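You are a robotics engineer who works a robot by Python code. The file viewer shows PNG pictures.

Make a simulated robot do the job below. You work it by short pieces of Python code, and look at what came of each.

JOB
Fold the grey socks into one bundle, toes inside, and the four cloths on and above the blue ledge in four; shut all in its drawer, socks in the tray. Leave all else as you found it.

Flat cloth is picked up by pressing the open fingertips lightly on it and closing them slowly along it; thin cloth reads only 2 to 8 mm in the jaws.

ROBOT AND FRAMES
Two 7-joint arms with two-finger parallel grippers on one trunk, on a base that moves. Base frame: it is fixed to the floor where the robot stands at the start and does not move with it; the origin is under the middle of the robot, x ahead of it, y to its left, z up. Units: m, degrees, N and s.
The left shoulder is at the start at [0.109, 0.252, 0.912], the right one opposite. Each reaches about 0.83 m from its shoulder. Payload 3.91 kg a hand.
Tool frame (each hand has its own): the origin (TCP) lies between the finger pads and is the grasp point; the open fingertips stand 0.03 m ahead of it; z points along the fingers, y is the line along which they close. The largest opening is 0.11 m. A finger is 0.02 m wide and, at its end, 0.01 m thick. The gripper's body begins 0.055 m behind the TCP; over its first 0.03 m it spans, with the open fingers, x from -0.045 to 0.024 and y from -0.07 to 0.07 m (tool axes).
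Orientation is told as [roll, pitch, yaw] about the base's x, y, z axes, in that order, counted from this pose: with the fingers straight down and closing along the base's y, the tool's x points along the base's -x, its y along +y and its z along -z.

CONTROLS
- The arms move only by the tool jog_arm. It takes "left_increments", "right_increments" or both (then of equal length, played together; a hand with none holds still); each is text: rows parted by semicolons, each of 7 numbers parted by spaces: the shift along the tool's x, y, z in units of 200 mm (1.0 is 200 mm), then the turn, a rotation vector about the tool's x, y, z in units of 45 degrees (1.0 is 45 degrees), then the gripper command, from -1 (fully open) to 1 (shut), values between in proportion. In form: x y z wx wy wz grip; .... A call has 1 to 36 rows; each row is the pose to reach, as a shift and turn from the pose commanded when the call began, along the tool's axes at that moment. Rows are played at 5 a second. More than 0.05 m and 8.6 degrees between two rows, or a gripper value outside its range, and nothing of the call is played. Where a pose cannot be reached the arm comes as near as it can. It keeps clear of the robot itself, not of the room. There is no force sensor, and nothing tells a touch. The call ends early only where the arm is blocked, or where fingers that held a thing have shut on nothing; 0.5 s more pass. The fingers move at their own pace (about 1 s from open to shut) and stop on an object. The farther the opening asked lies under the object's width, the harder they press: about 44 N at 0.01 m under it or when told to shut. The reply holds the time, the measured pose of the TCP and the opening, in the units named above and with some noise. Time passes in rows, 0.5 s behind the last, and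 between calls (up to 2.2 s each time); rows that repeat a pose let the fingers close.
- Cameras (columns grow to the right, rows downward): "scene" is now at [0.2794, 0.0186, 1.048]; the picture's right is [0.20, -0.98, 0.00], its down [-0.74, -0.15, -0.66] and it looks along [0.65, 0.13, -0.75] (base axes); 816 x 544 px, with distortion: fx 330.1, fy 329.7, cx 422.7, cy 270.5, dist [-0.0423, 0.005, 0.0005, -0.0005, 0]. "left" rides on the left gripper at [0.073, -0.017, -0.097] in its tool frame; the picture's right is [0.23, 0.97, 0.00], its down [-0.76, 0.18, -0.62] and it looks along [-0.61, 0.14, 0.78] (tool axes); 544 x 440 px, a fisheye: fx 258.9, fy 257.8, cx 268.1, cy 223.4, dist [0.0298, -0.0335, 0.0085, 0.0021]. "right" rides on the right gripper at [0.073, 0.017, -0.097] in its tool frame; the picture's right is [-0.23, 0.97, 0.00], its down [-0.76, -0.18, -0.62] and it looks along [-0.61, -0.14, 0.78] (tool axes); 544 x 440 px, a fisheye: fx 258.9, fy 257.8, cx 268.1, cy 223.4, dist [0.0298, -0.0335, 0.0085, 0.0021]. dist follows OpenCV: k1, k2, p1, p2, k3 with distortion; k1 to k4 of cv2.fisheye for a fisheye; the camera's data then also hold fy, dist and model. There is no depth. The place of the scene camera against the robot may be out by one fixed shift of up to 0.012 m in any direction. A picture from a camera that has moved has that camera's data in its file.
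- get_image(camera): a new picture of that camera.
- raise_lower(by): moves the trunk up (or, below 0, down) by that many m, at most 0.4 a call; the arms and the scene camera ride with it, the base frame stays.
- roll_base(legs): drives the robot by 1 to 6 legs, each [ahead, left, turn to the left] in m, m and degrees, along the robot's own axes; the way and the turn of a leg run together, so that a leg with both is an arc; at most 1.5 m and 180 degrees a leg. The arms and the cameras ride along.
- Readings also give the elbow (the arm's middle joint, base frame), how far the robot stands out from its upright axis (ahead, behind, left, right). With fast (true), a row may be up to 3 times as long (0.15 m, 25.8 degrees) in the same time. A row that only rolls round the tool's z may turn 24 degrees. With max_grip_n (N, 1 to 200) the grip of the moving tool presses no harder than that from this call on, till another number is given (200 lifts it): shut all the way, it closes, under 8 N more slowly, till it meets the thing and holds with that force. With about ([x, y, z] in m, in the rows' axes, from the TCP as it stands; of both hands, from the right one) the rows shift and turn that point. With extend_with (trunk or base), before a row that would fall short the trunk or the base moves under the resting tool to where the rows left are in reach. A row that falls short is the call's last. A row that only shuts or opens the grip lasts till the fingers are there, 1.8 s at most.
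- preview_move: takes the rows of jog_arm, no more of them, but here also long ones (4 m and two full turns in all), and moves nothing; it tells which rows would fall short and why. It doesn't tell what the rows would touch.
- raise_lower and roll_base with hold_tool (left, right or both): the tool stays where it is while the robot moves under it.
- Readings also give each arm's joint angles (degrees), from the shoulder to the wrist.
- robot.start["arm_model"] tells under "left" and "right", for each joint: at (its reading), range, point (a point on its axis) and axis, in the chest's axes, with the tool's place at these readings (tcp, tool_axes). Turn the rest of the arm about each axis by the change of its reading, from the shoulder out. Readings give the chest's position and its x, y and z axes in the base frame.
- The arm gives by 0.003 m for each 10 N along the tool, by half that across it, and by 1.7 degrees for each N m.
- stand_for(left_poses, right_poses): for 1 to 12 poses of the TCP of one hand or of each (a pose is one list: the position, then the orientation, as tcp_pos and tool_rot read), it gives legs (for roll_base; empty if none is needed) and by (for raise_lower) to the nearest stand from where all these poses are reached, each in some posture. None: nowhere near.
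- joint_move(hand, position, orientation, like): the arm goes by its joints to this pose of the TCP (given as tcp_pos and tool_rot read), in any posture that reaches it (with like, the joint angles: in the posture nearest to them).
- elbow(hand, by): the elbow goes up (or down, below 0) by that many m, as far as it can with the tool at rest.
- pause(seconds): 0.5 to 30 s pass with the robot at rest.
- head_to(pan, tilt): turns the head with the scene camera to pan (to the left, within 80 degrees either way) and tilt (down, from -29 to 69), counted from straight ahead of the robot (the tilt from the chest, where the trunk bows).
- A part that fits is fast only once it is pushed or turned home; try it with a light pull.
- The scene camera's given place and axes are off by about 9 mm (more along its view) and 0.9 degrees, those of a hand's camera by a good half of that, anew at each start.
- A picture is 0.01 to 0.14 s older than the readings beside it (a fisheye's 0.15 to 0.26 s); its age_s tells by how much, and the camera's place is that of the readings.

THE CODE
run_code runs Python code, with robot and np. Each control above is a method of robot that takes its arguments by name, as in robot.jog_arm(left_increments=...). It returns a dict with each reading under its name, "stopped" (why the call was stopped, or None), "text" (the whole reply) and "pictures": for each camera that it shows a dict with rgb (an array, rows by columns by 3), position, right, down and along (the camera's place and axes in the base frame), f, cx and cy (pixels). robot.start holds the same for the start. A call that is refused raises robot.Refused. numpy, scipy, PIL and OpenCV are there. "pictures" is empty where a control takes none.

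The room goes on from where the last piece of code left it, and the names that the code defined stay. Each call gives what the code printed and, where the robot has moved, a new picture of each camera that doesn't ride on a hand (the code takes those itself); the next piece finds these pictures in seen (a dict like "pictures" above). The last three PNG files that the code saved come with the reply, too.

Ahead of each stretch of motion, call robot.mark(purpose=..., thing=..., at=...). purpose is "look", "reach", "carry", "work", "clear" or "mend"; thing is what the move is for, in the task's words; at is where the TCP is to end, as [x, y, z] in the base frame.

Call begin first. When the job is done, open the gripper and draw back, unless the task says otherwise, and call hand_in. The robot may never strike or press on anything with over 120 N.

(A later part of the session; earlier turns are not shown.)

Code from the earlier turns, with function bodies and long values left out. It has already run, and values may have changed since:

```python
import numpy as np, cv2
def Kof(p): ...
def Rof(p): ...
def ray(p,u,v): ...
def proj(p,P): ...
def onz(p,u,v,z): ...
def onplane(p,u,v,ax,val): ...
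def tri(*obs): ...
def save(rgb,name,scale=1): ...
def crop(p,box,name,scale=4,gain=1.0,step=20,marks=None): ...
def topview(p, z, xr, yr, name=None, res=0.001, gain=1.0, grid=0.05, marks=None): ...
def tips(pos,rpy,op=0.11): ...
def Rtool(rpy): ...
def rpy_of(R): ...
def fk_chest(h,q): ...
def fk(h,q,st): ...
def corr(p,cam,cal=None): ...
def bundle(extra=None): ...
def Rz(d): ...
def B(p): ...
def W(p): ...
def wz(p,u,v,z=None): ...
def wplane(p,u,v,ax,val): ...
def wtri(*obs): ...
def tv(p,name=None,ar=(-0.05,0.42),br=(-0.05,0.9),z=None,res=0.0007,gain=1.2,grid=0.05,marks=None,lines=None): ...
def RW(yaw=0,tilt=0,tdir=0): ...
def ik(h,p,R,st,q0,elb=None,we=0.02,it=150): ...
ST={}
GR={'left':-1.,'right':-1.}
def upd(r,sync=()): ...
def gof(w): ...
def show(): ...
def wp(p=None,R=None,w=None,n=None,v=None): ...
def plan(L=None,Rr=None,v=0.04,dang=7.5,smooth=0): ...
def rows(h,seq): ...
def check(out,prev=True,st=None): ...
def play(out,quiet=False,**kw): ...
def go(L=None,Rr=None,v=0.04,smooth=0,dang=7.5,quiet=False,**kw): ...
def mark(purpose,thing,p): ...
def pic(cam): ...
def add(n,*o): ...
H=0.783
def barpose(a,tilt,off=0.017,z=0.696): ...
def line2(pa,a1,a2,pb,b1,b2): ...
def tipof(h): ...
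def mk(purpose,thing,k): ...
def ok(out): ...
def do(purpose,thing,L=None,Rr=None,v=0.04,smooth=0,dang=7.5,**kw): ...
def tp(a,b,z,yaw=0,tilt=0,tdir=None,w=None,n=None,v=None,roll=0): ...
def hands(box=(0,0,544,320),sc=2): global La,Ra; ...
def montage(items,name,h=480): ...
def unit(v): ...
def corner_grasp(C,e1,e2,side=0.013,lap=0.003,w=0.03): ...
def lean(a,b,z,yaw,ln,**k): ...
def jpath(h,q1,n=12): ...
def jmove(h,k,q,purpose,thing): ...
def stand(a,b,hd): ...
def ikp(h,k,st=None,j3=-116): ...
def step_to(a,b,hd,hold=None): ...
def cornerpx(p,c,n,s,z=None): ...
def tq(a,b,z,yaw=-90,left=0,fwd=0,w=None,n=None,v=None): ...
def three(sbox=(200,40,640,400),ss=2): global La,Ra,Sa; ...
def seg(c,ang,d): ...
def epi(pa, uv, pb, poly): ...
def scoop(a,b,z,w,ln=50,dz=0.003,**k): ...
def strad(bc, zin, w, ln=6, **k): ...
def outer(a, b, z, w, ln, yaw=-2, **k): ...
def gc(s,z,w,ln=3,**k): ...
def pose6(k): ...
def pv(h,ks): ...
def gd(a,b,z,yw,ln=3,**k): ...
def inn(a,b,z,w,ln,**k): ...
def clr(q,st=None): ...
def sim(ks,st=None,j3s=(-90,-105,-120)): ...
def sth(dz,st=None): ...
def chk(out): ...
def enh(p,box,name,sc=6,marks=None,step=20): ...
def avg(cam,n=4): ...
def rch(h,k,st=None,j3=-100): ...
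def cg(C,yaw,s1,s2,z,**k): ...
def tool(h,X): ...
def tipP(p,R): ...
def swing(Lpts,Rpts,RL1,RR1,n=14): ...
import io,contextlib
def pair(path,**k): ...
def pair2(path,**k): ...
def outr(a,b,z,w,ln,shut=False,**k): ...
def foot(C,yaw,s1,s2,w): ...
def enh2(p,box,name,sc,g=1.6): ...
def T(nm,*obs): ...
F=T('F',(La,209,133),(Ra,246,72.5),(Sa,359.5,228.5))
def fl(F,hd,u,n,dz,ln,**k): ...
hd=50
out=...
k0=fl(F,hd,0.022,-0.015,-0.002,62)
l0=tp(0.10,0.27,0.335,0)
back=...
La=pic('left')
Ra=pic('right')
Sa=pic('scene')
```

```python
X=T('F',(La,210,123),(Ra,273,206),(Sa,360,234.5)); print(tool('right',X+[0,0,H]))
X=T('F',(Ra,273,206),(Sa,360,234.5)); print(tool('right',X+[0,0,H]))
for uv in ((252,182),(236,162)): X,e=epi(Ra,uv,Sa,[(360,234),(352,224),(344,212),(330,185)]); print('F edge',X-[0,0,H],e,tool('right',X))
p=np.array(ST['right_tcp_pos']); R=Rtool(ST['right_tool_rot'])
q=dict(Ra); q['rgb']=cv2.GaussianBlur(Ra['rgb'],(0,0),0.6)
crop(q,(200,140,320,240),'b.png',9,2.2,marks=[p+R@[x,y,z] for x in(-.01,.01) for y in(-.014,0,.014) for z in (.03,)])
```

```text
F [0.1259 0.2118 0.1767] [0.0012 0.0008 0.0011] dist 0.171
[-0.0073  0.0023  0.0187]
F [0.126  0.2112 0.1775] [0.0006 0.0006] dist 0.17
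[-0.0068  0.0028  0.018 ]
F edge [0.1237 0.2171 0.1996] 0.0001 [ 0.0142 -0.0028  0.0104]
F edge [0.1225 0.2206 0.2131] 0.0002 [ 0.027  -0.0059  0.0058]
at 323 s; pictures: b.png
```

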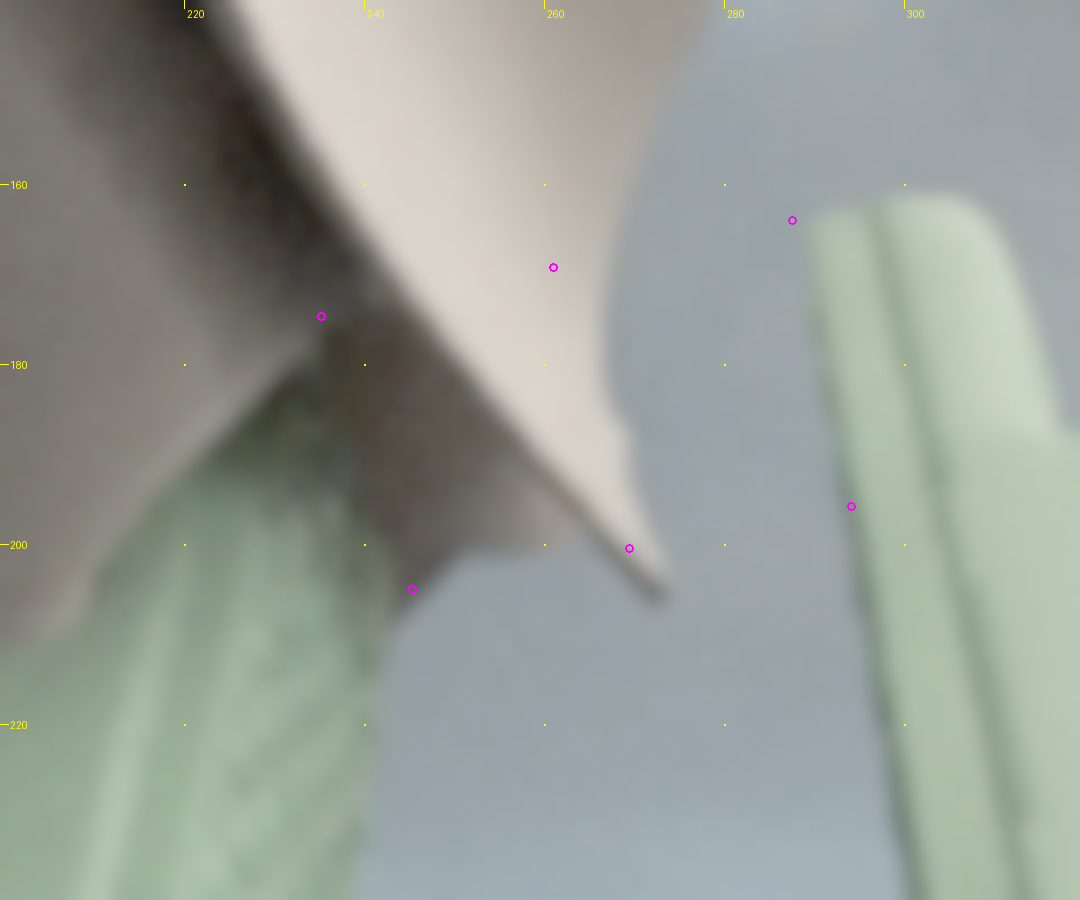

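```python
do('mend','dark grey cloth',None,[fl(F,hd,0.008,-0.019,-0.005,62,w=0.0,rows=1)])
Ra=pic('right'); enh2(Ra,(160,80,360,280),'a.png',5,1.9)
with contextlib.redirect_stdout(io.StringIO()):
    out=swing([(0.062,0.272,0.322),(0.022,0.268,0.28),(0.0,0.265,0.222)],[(0.178,0.225,0.203),(0.203,0.243,0.24),(0.205,0.265,0.25)],tq(0,0,0,0,0,6)['R'],tq(0,0,0,0,15,24)['R'],n=18)
print(ST['right_opening'])
```

```text
right 1 rows; model: worst 0.0 elbow b max -0.163 z min 0.926 end elbow [-0.126 -0.163  0.926] q [57, 17, -50, 116, -154, 61, 17]
left tcp [0.0996 0.269  1.1487] err [-0.0004 -0.001   0.0007] z-axis [ 0.01  0.   -1.  ] open 0.0026 elbow [-0.054  0.536  1.308] q [136, 26, -96, 93, 112, -94, 65]
right tcp [0.1078 0.2099 0.9749] err [-0.0006 -0.0009  0.0003] z-axis [ 0.57  0.68 -0.47] open 0.0017 elbow [-0.125 -0.166  0.928] q [57, 18, -51, 116, -154, 60, 17]
t 323.9 chest [-0.352  0.16   1.189] stopped None
tips {'right': array([0.1248, 0.2303, 0.1708])}
0.0017
at 324 s; pictures: scene, a.png
```

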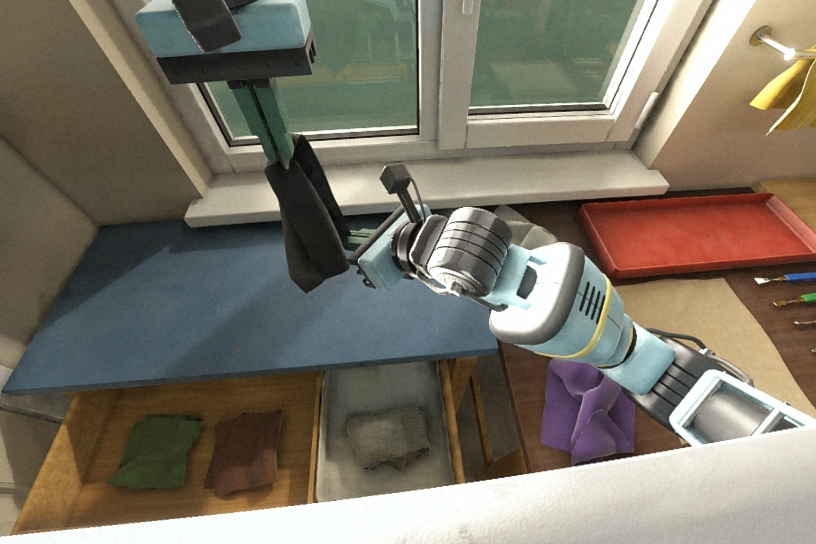

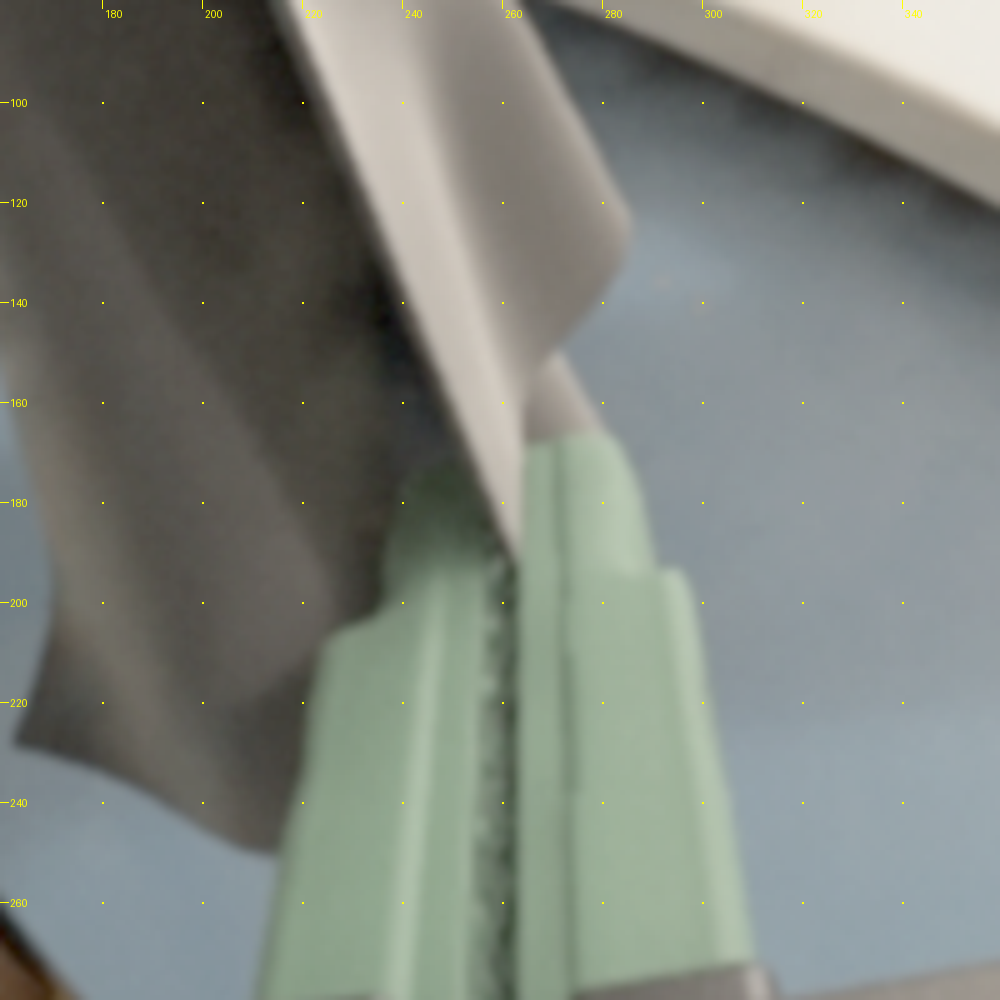

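```python
if ok(out):
    robot.mark(purpose='work',thing='dark grey cloth',at=[float(x) for x in out['right'][-1][0]]); play(out)
```

```text
left 18 rows; model: worst 0.0 elbow b max 0.569 z min 1.276 end elbow [-0.057  0.567  1.276] q [132, 32, -103, 125, 97, -79, 90]
right 18 rows; model: worst 0.0 elbow b max -0.07 z min 0.948 end elbow [ 0.003 -0.07   1.184] q [112, 2, -81, 75, -111, 78, -106]
left tcp [-0.0031  0.2646  1.0349] err [ 0.0001 -0.0004  0.0001] z-axis [ 0.1  -0.   -0.99] open 0.0026 elbow [-0.058  0.568  1.276] q [131, 32, -103, 125, 97, -79, 90]
right tcp [0.1919 0.2578 1.0595] err [-0.0012 -0.0001 -0.0001] z-axis [ 0.39  0.24 -0.89] open 0.0017 elbow [ 0.003 -0.07   1.182] q [111, 2, -80, 76, -112, 78, -106]
t 330.3 chest [-0.353  0.16   1.19 ] stopped None
at 330 s; pictures: scene
```

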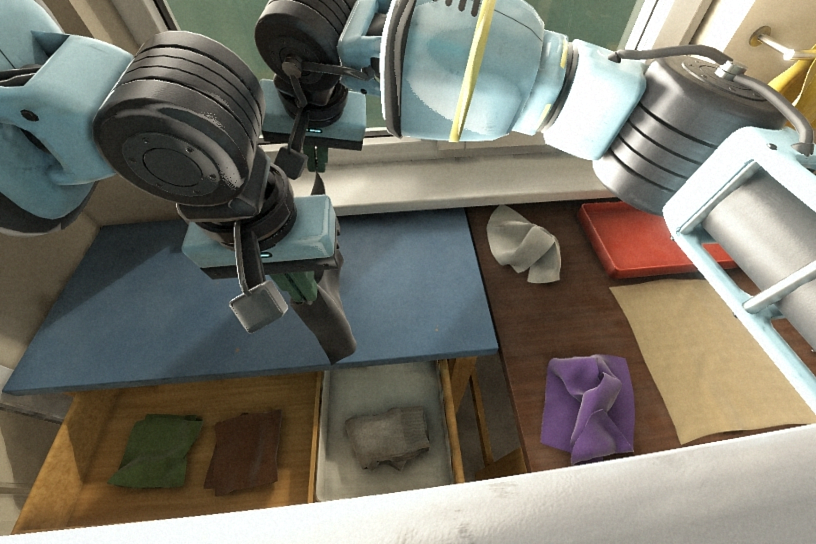

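```python
La=pic('left'); Ra=pic('right'); Sa=pic('scene')
enh2(La,(180,30,380,230),'a.png',5); enh2(Ra,(80,0,400,240),'b.png',3); enh2(Sa,(260,150,400,390),'c.png',4)
```

```text
at 331 s; pictures: a.png, b.png, c.png
```

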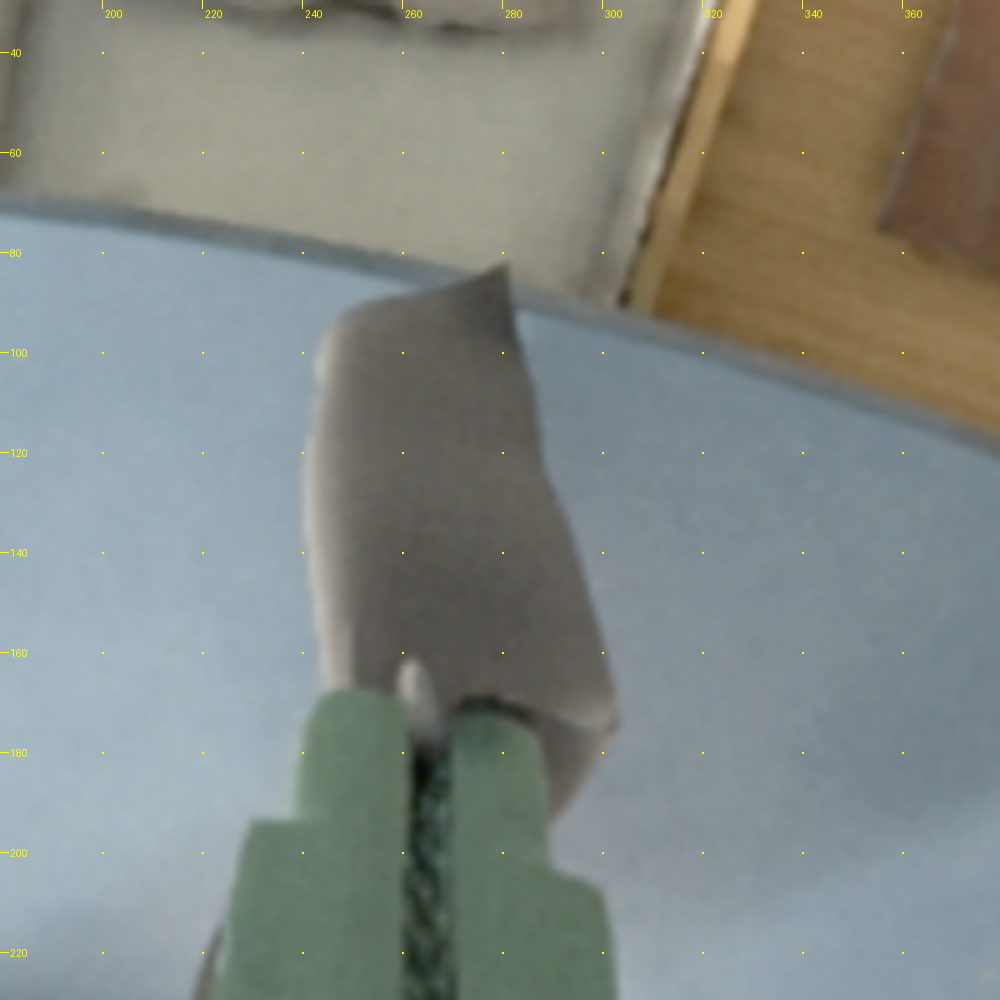

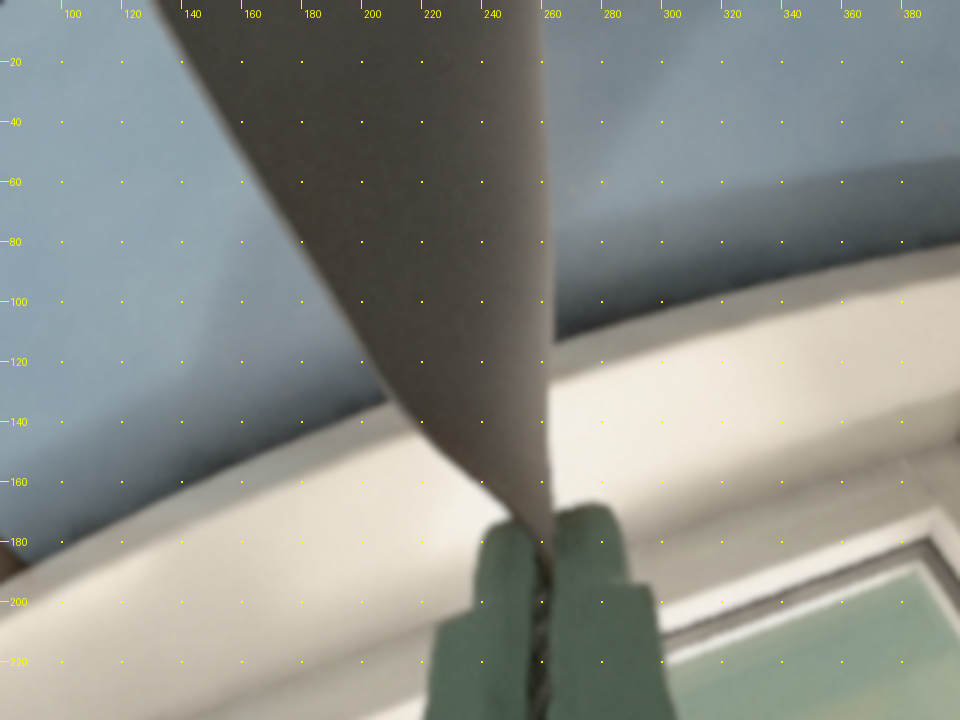

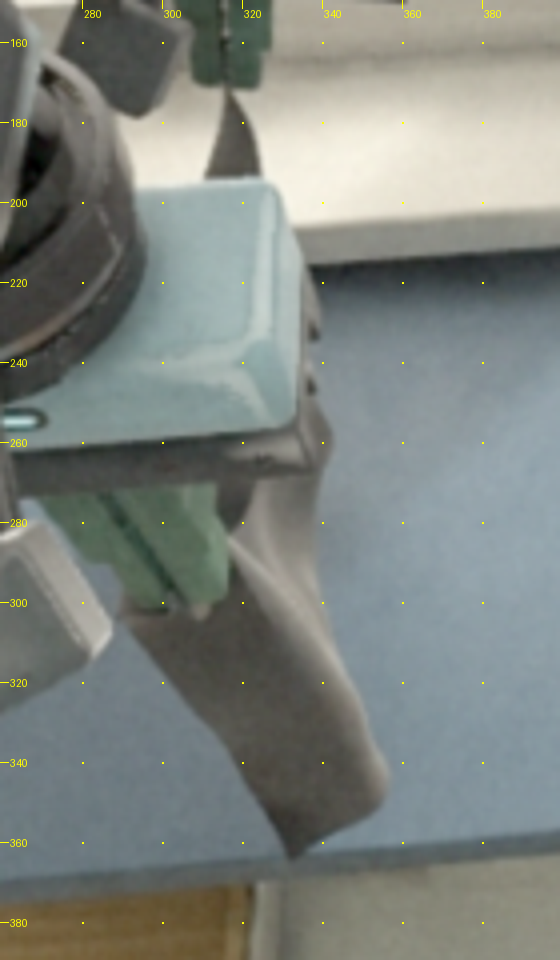

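```python
tl=tipof('left')
T('near low',(La,281,82),(Sa,332,364)); T('wave',(La,245,96),(Sa,357,345)); T('bulge',(La,303,174),(Sa,289,302))
for z in (0.02,0.03): print('far low',wz(Sa,339,233,H+z),wz(Sa,342,259,H+z))
L=[tq(-0.002,0.265,0.213,0,0,-6,n=3)]; R=[tq(0.213,0.265,0.241,0,16,17,n=3)]
do('work','dark grey cloth',L,R)
La=pic('left'); Ra=pic('right'); Sa=pic('scene')
enh2(La,(180,30,380,230),'a.png',5); enh2(Ra,(80,0,400,240),'b.png',3); enh2(Sa,(260,150,400,390),'c.png',4)
```

```text
near low [-0.0168  0.2743  0.0427] [0.0005 0.0005] dist 0.18
wave [0.0125 0.2374 0.0359] [0.002 0.002] dist 0.188
bulge [-0.0008  0.289   0.2067] [0.0015 0.0015] dist 0.028
far low [0.2797 0.2801 0.803 ] [0.2084 0.271  0.803 ]
far low [0.2703 0.2777 0.813 ] [0.2004 0.2687 0.813 ]
left 3 rows; model: worst 0.0 elbow b max 0.566 z min 1.259 end elbow [-0.049  0.562  1.259] q [128, 31, -102, 116, 107, -82, 81]
right 3 rows; model: worst 0.0 elbow b max -0.059 z min 1.177 end elbow [ 0.002 -0.059  1.177] q [110, 0, -78, 67, -106, 79, -114]
left tcp [0.001  0.2646 1.0257] err [-0.0002 -0.0004 -0.0001] z-axis [-0.1 -0.  -1. ] open 0.0026 elbow [-0.049  0.563  1.257] q [128, 31, -102, 116, 106, -82, 82]
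right tcp [0.2024 0.2572 1.0516] err [-0.0022  0.0002 -0.0001] z-axis [ 0.28  0.27 -0.92] open 0.0017 elbow [ 0.002 -0.061  1.177] q [110, 1, -78, 67, -106, 79, -113]
t 332.6 chest [-0.353  0.16   1.19 ] stopped None
tips {'left': array([-0.002 ,  0.2645,  0.2121]), 'right': array([0.2109, 0.2652, 0.2387])}
at 333 s; pictures: scene, a.png, b.png, c.png
```

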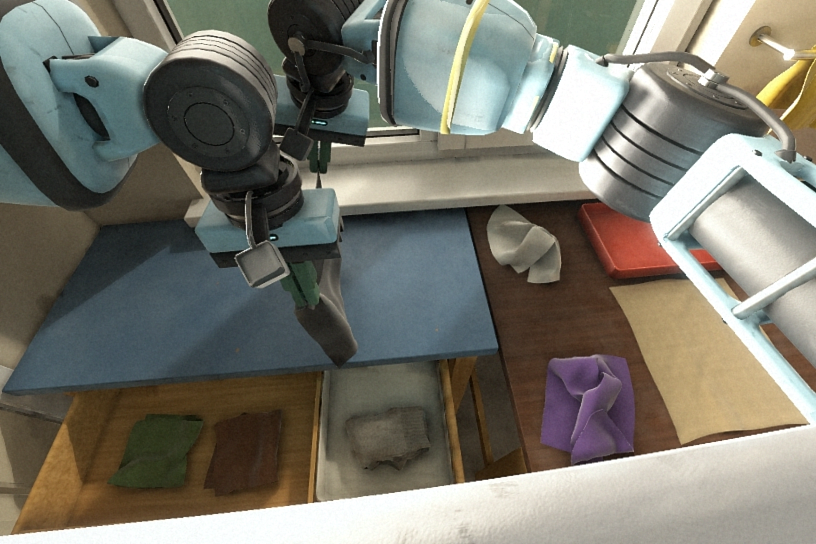

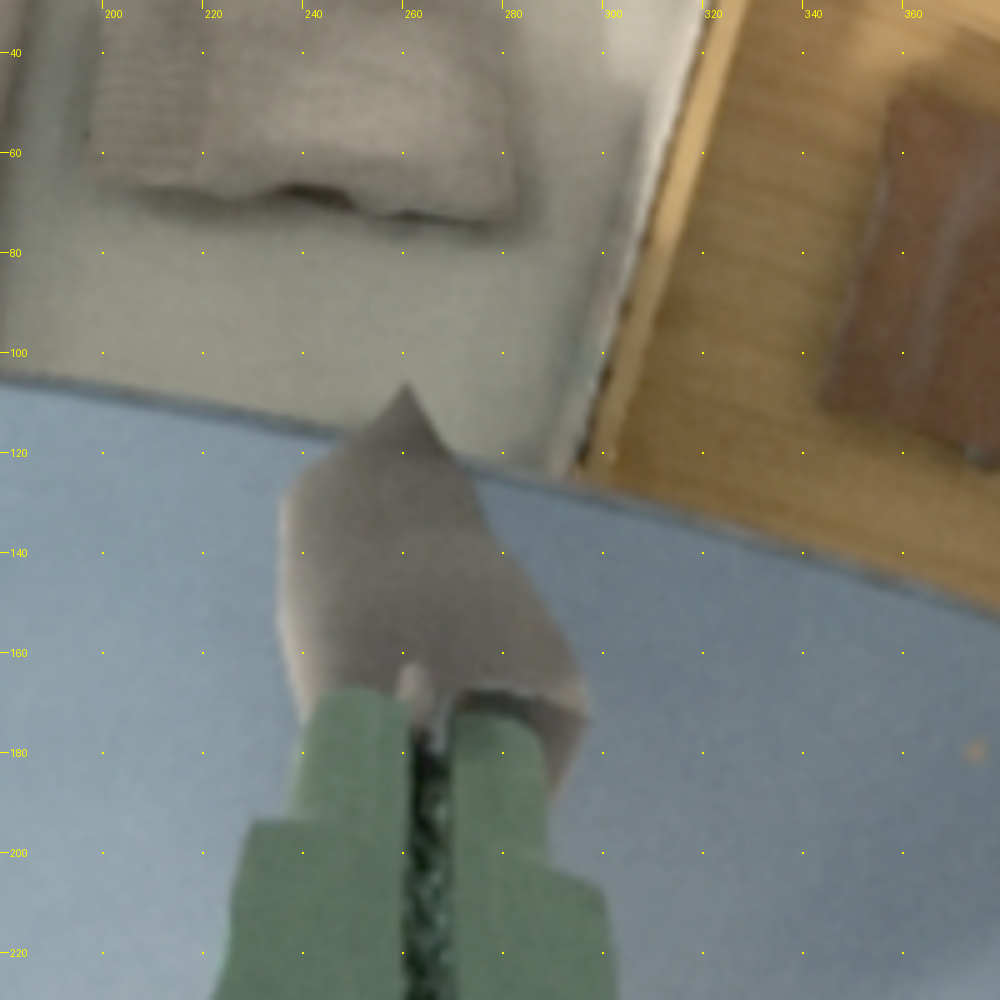

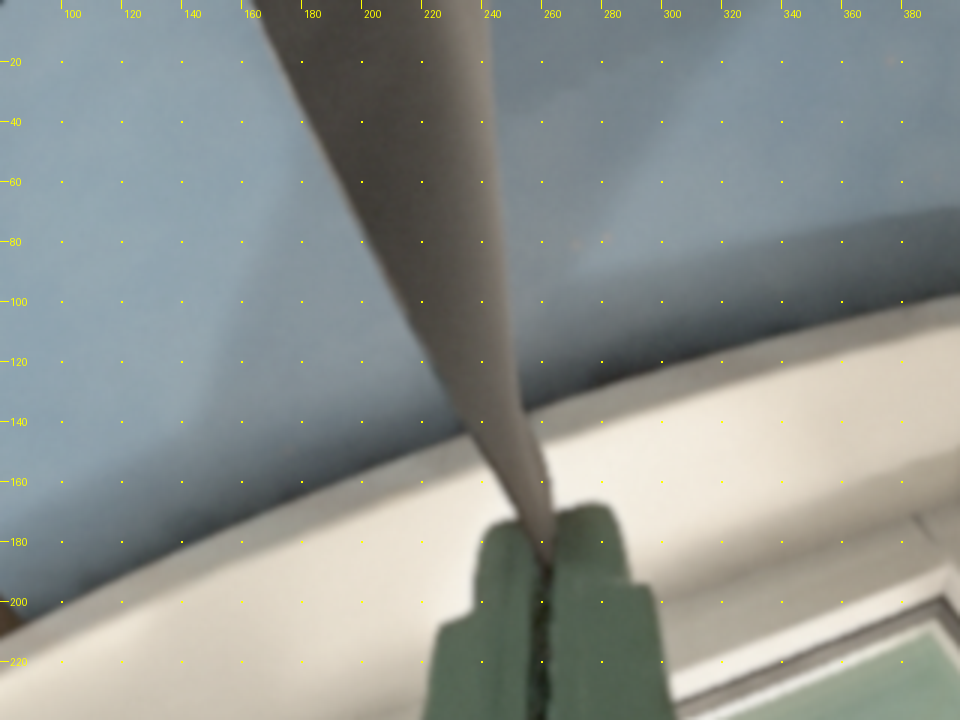

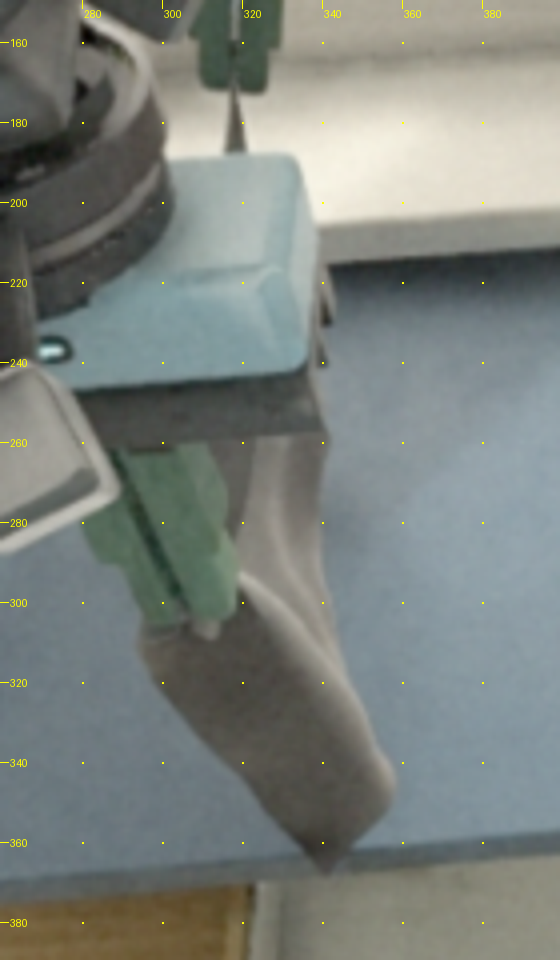

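```python
def pair3(path,**k):
    L=[tq(al,bl,zl,0,ll,fl_,**k) for (al,bl,zl,ll,fl_),_ in path]; R=[tq(ar,br,zr,0,lr,fr,**k) for _,(ar,br,zr,lr,fr) in path]; return L,R
P1=[((0.0,0.262,0.195,0,-6),(0.211,0.262,0.228,16,17)),((0.0,0.241,0.178,0,-6),(0.211,0.238,0.210,13,17)),((0.0,0.196,0.143,0,-5),(0.211,0.19,0.172,8,17)),((0.0,0.14,0.096,-3,-4),(0.211,0.13,0.122,4,17)),((0.0,0.084,0.058,-7,-3),(0.211,0.07,0.081,0,17)),((0.0,0.058,0.048,-9,-3),(0.211,0.045,0.072,0,17))]
do('work','dark grey cloth',*pair3(P1),v=0.035,smooth=1)
La=pic('left'); Ra=pic('right'); Sa=pic('scene')
crop(La,(140,0,544,320),'a.png',3,1.5,step=40); tv(Ra,'b.png',ar=(0.06,0.34),br=(-0.02,0.32),res=0.0004,grid=0.02,gain=1.5); tv(La,'c.png',ar=(-0.06,0.22),br=(-0.02,0.32),res=0.0004,grid=0.02,gain=1.5)
```

```text
left 11 rows; model: worst 0.0 elbow b max 0.555 z min 1.146 end elbow [-0.007  0.384  1.146] q [107, -1, -108, 91, 88, -63, 91]
right 11 rows; model: worst 0.0 elbow b max -0.069 z min 1.111 end elbow [-0.025 -0.207  1.111] q [99, 26, -91, 86, -117, 75, -116]
left tcp [0.0017 0.0624 0.8612] err [ 0.0001 -0.0003  0.0006] z-axis [-0.05 -0.15 -0.99] open 0.0026 elbow [-0.006  0.383  1.149] q [108, -1, -109, 91, 89, -62, 91]
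right tcp [0.2016 0.0442 0.8826] err [-0.0007 -0.0008 -0.0011] z-axis [ 0.29 -0.   -0.96] open 0.0017 elbow [-0.024 -0.209  1.111] q [99, 26, -91, 86, -116, 74, -115]
t 335.9 chest [-0.352  0.16   1.188] stopped None
tips {'left': array([0.    , 0.0579, 0.0482]), 'right': array([0.2103, 0.0442, 0.0686])}
at 336 s; pictures: scene, a.png, b.png, c.png
```

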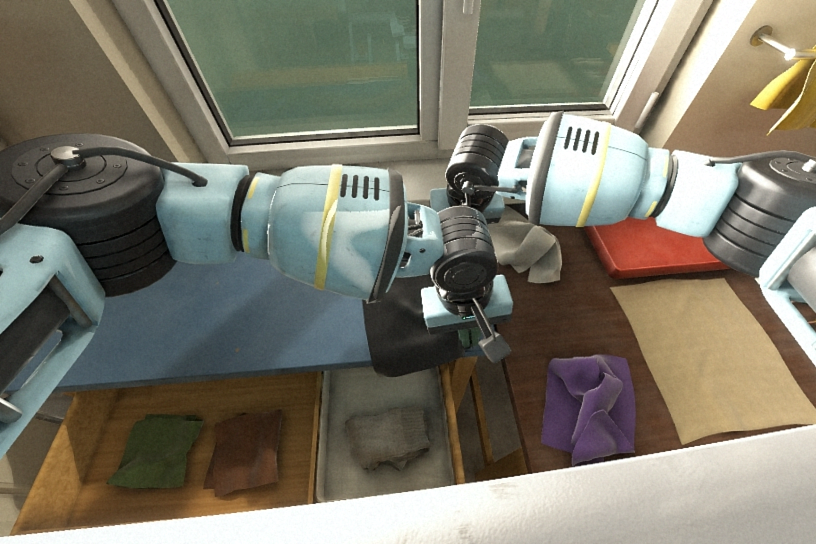

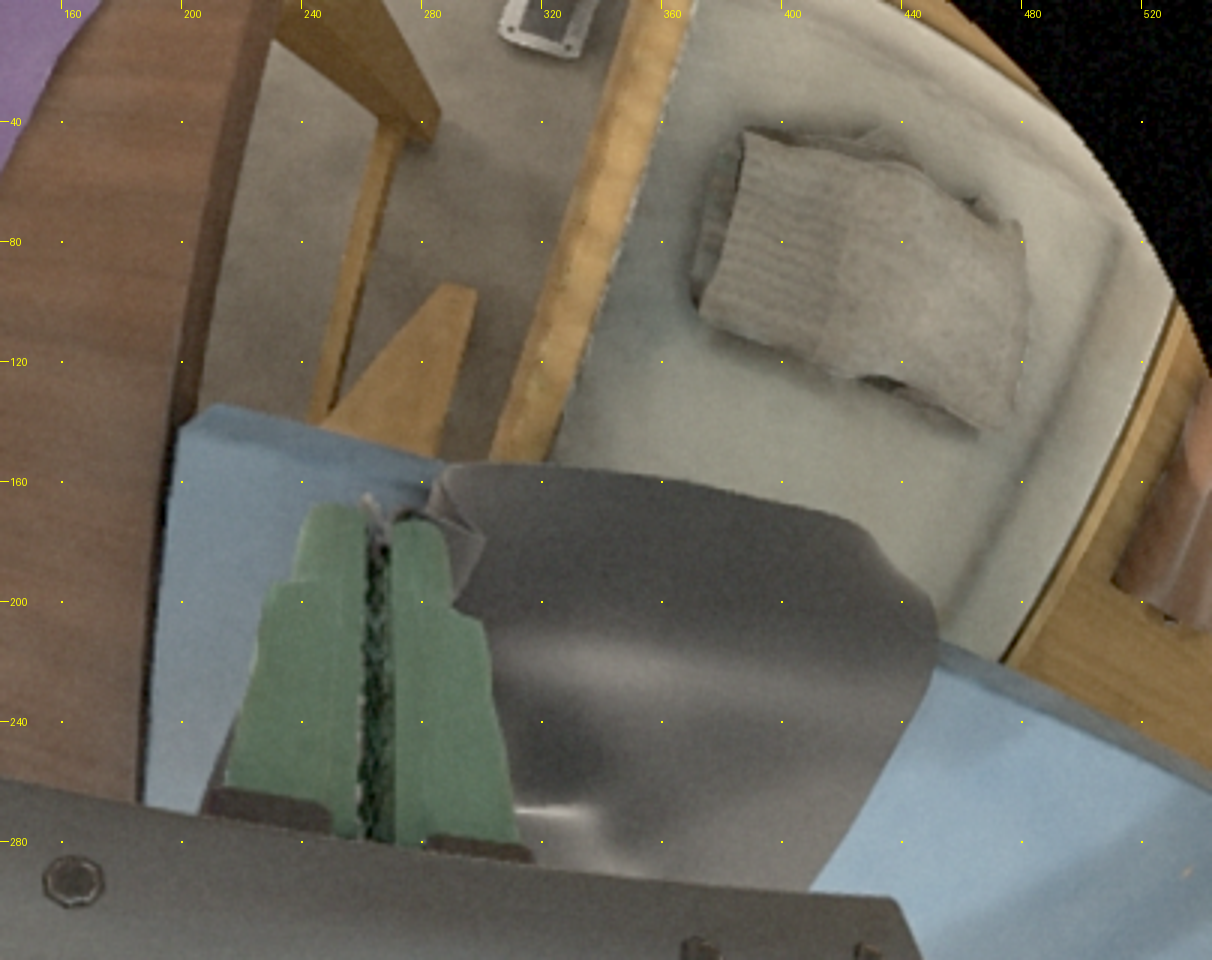

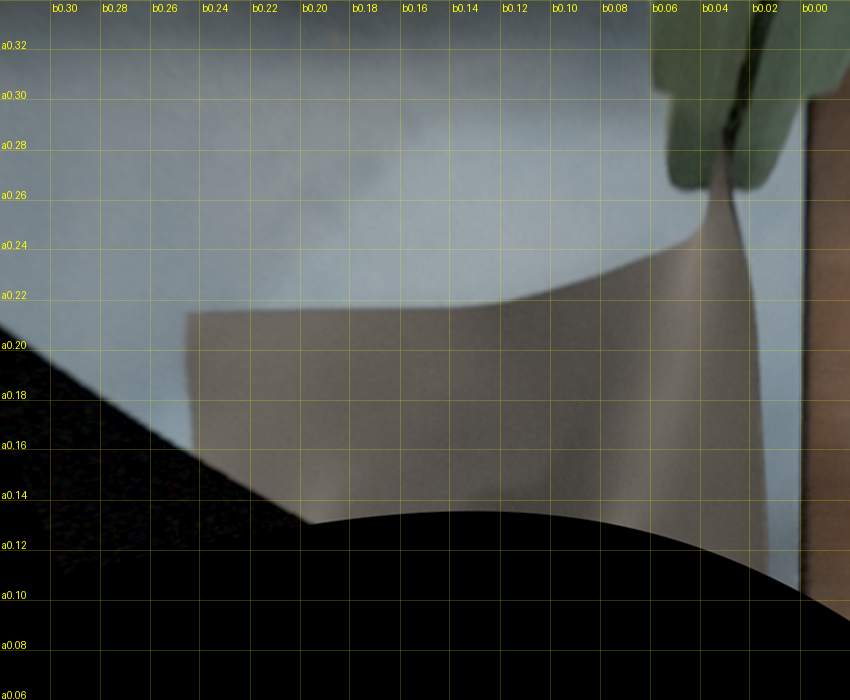

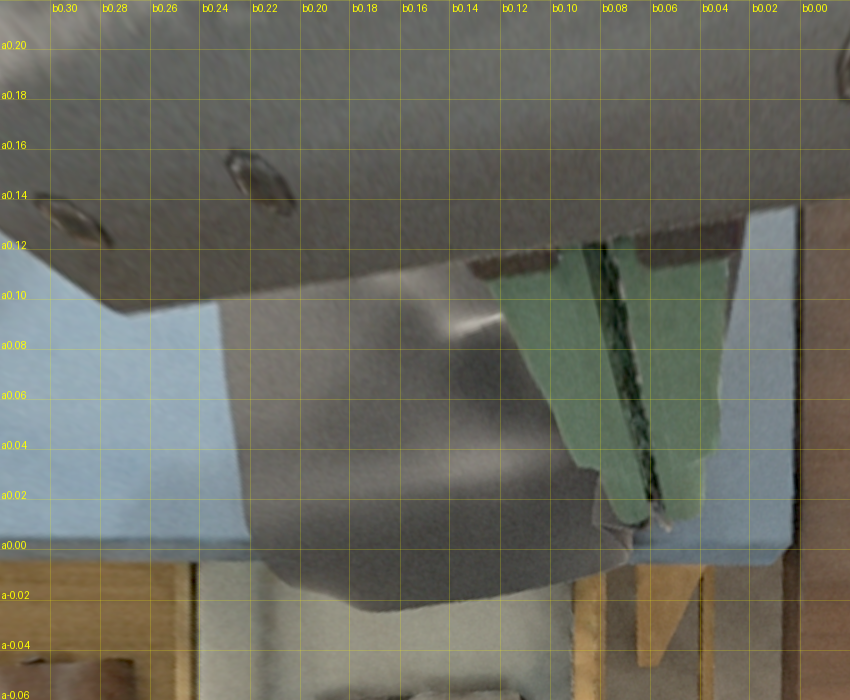

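```python
Sa=avg('scene',3); La=avg('left',2); enh2(Sa,(340,280,500,400),'a.png',7,2.0); tv(Sa,'b.png',ar=(-0.08,0.2),br=(0.0,0.30),res=0.0003,grid=0.02,gain=1.8); enh2(La,(240,130,480,300),'c.png',5,1.9)
```

```text
at 336 s; pictures: a.png, b.png, c.png
```

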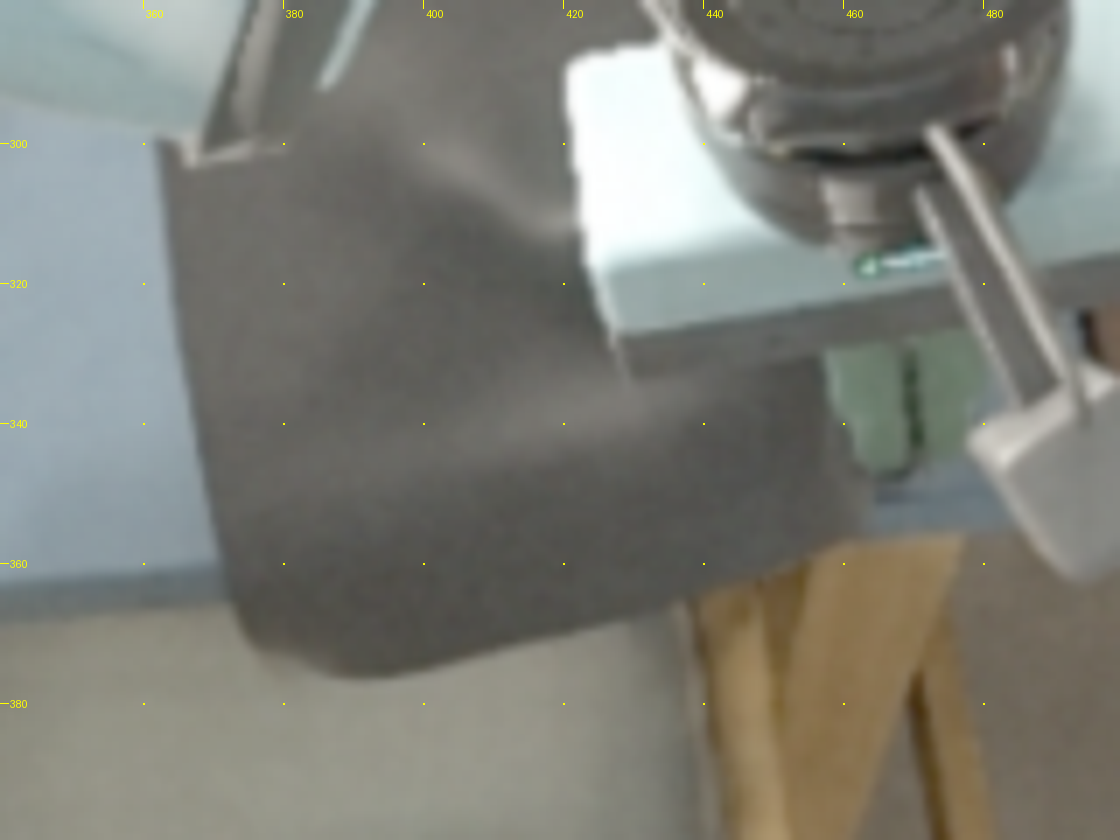

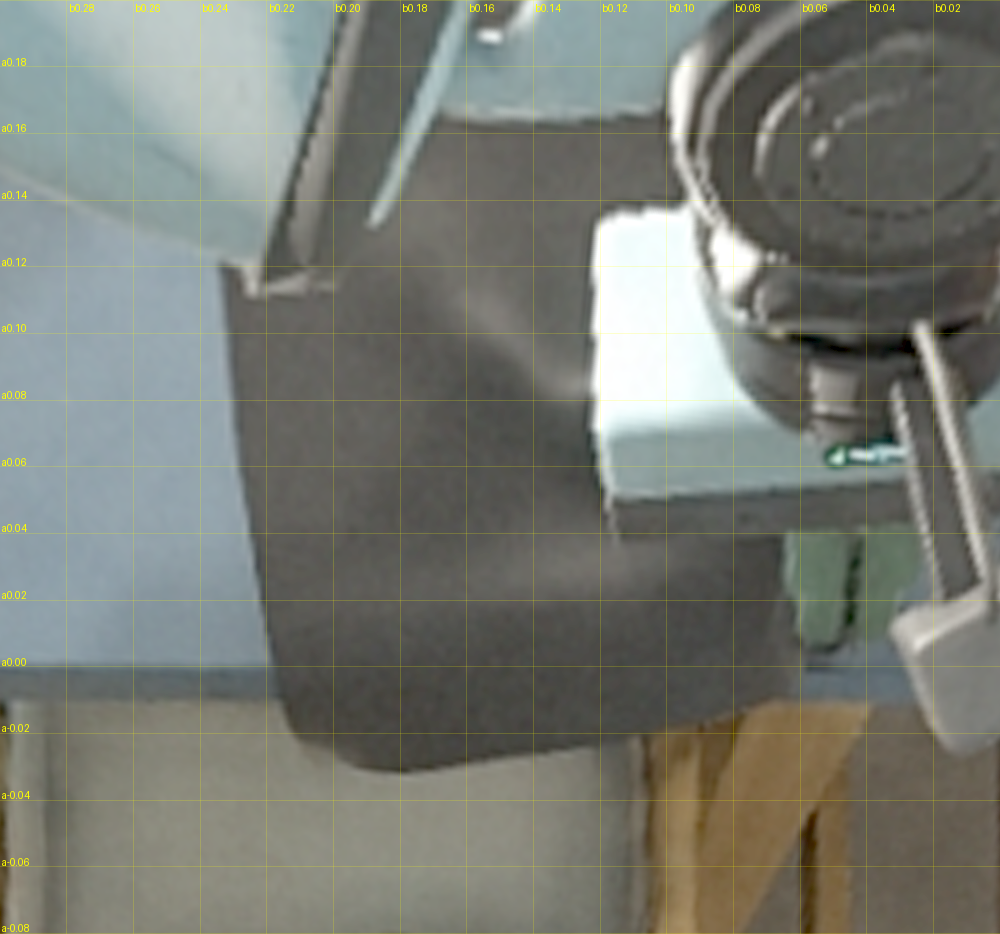

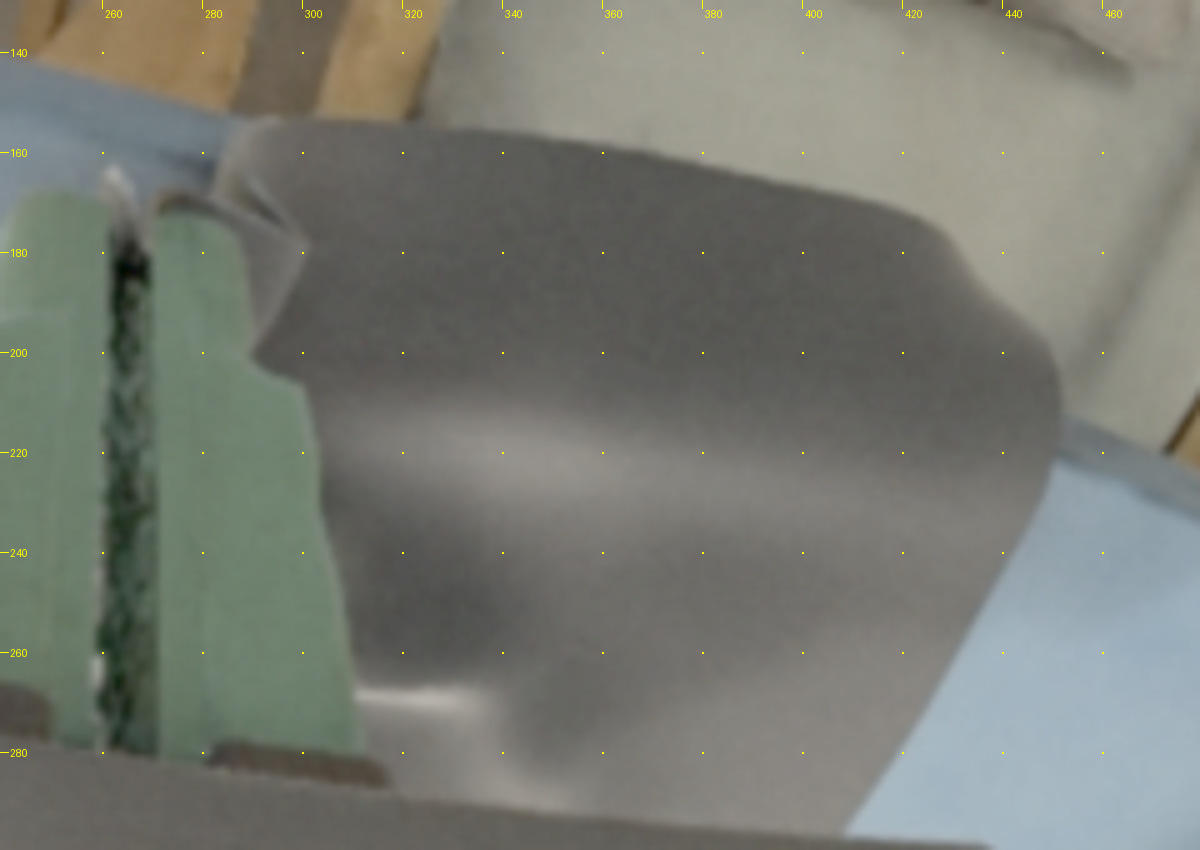

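```python
def pair4(path,**k):
    L=[tq(al,bl,zl,y,ll,fl_,**k) for y,(al,bl,zl,ll,fl_),_ in path]; R=[tq(ar,br,zr,y,lr,fr,**k) for y,_,(ar,br,zr,lr,fr) in path]; return L,R
P2=[(2,(0.0,0.085,0.066,-12,-2),(0.210,0.09,0.09,-5,19)),(4,(-0.002,0.12,0.056,-15,0),(0.206,0.15,0.076,-8,21)),(6,(-0.003,0.152,0.032,-15,2),(0.202,0.198,0.044,-10,24)),(7,(-0.003,0.166,0.012,-15,2),(0.201,0.219,0.016,-10,25))]
for _,l,r in P2: print(np.linalg.norm(np.array(l[:3])-r[:3]).round(3),end=' ')
do('work','dark grey cloth',*pair4(P2),v=0.03,smooth=1)
La=pic('left'); Ra=pic('right'); Sa=pic('scene')
crop(La,(80,40,444,300),'a.png',3,1.6,step=40); crop(Ra,(40,0,444,300),'b.png',3,1.6,step=40); tv(Sa,'c.png',ar=(-0.08,0.26),br=(0.04,0.32),res=0.0004,grid=0.02,gain=1.7)
```

```text
0.211 0.211 0.21 0.211 left 9 rows; model: worst 0.0 elbow b max 0.503 z min 1.137 end elbow [-0.019  0.503  1.137] q [106, 20, -115, 110, 71, -52, 103]
right 9 rows; model: worst 0.0 elbow b max -0.013 z min 1.082 end elbow [-0.021 -0.013  1.082] q [95, -8, -100, 58, -128, 77, -110]
left tcp [-0.0043  0.1741  0.824 ] err [-0.0003  0.0004  0.    ] z-axis [ 0.04 -0.26 -0.96] open 0.0026 elbow [-0.02   0.505  1.134] q [106, 20, -115, 110, 70, -52, 102]
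right tcp [0.1873 0.2246 0.8258] err [-0.0012  0.0009 -0.    ] z-axis [ 0.42 -0.16 -0.89] open 0.0017 elbow [-0.021 -0.011  1.084] q [95, -8, -101, 58, -127, 76, -110]
t 338.4 chest [-0.353  0.16   1.19 ] stopped None
tips {'left': array([-0.0032,  0.1663,  0.012 ]), 'right': array([0.1999, 0.2198, 0.0128])}
at 339 s; pictures: scene, a.png, b.png, c.png
```

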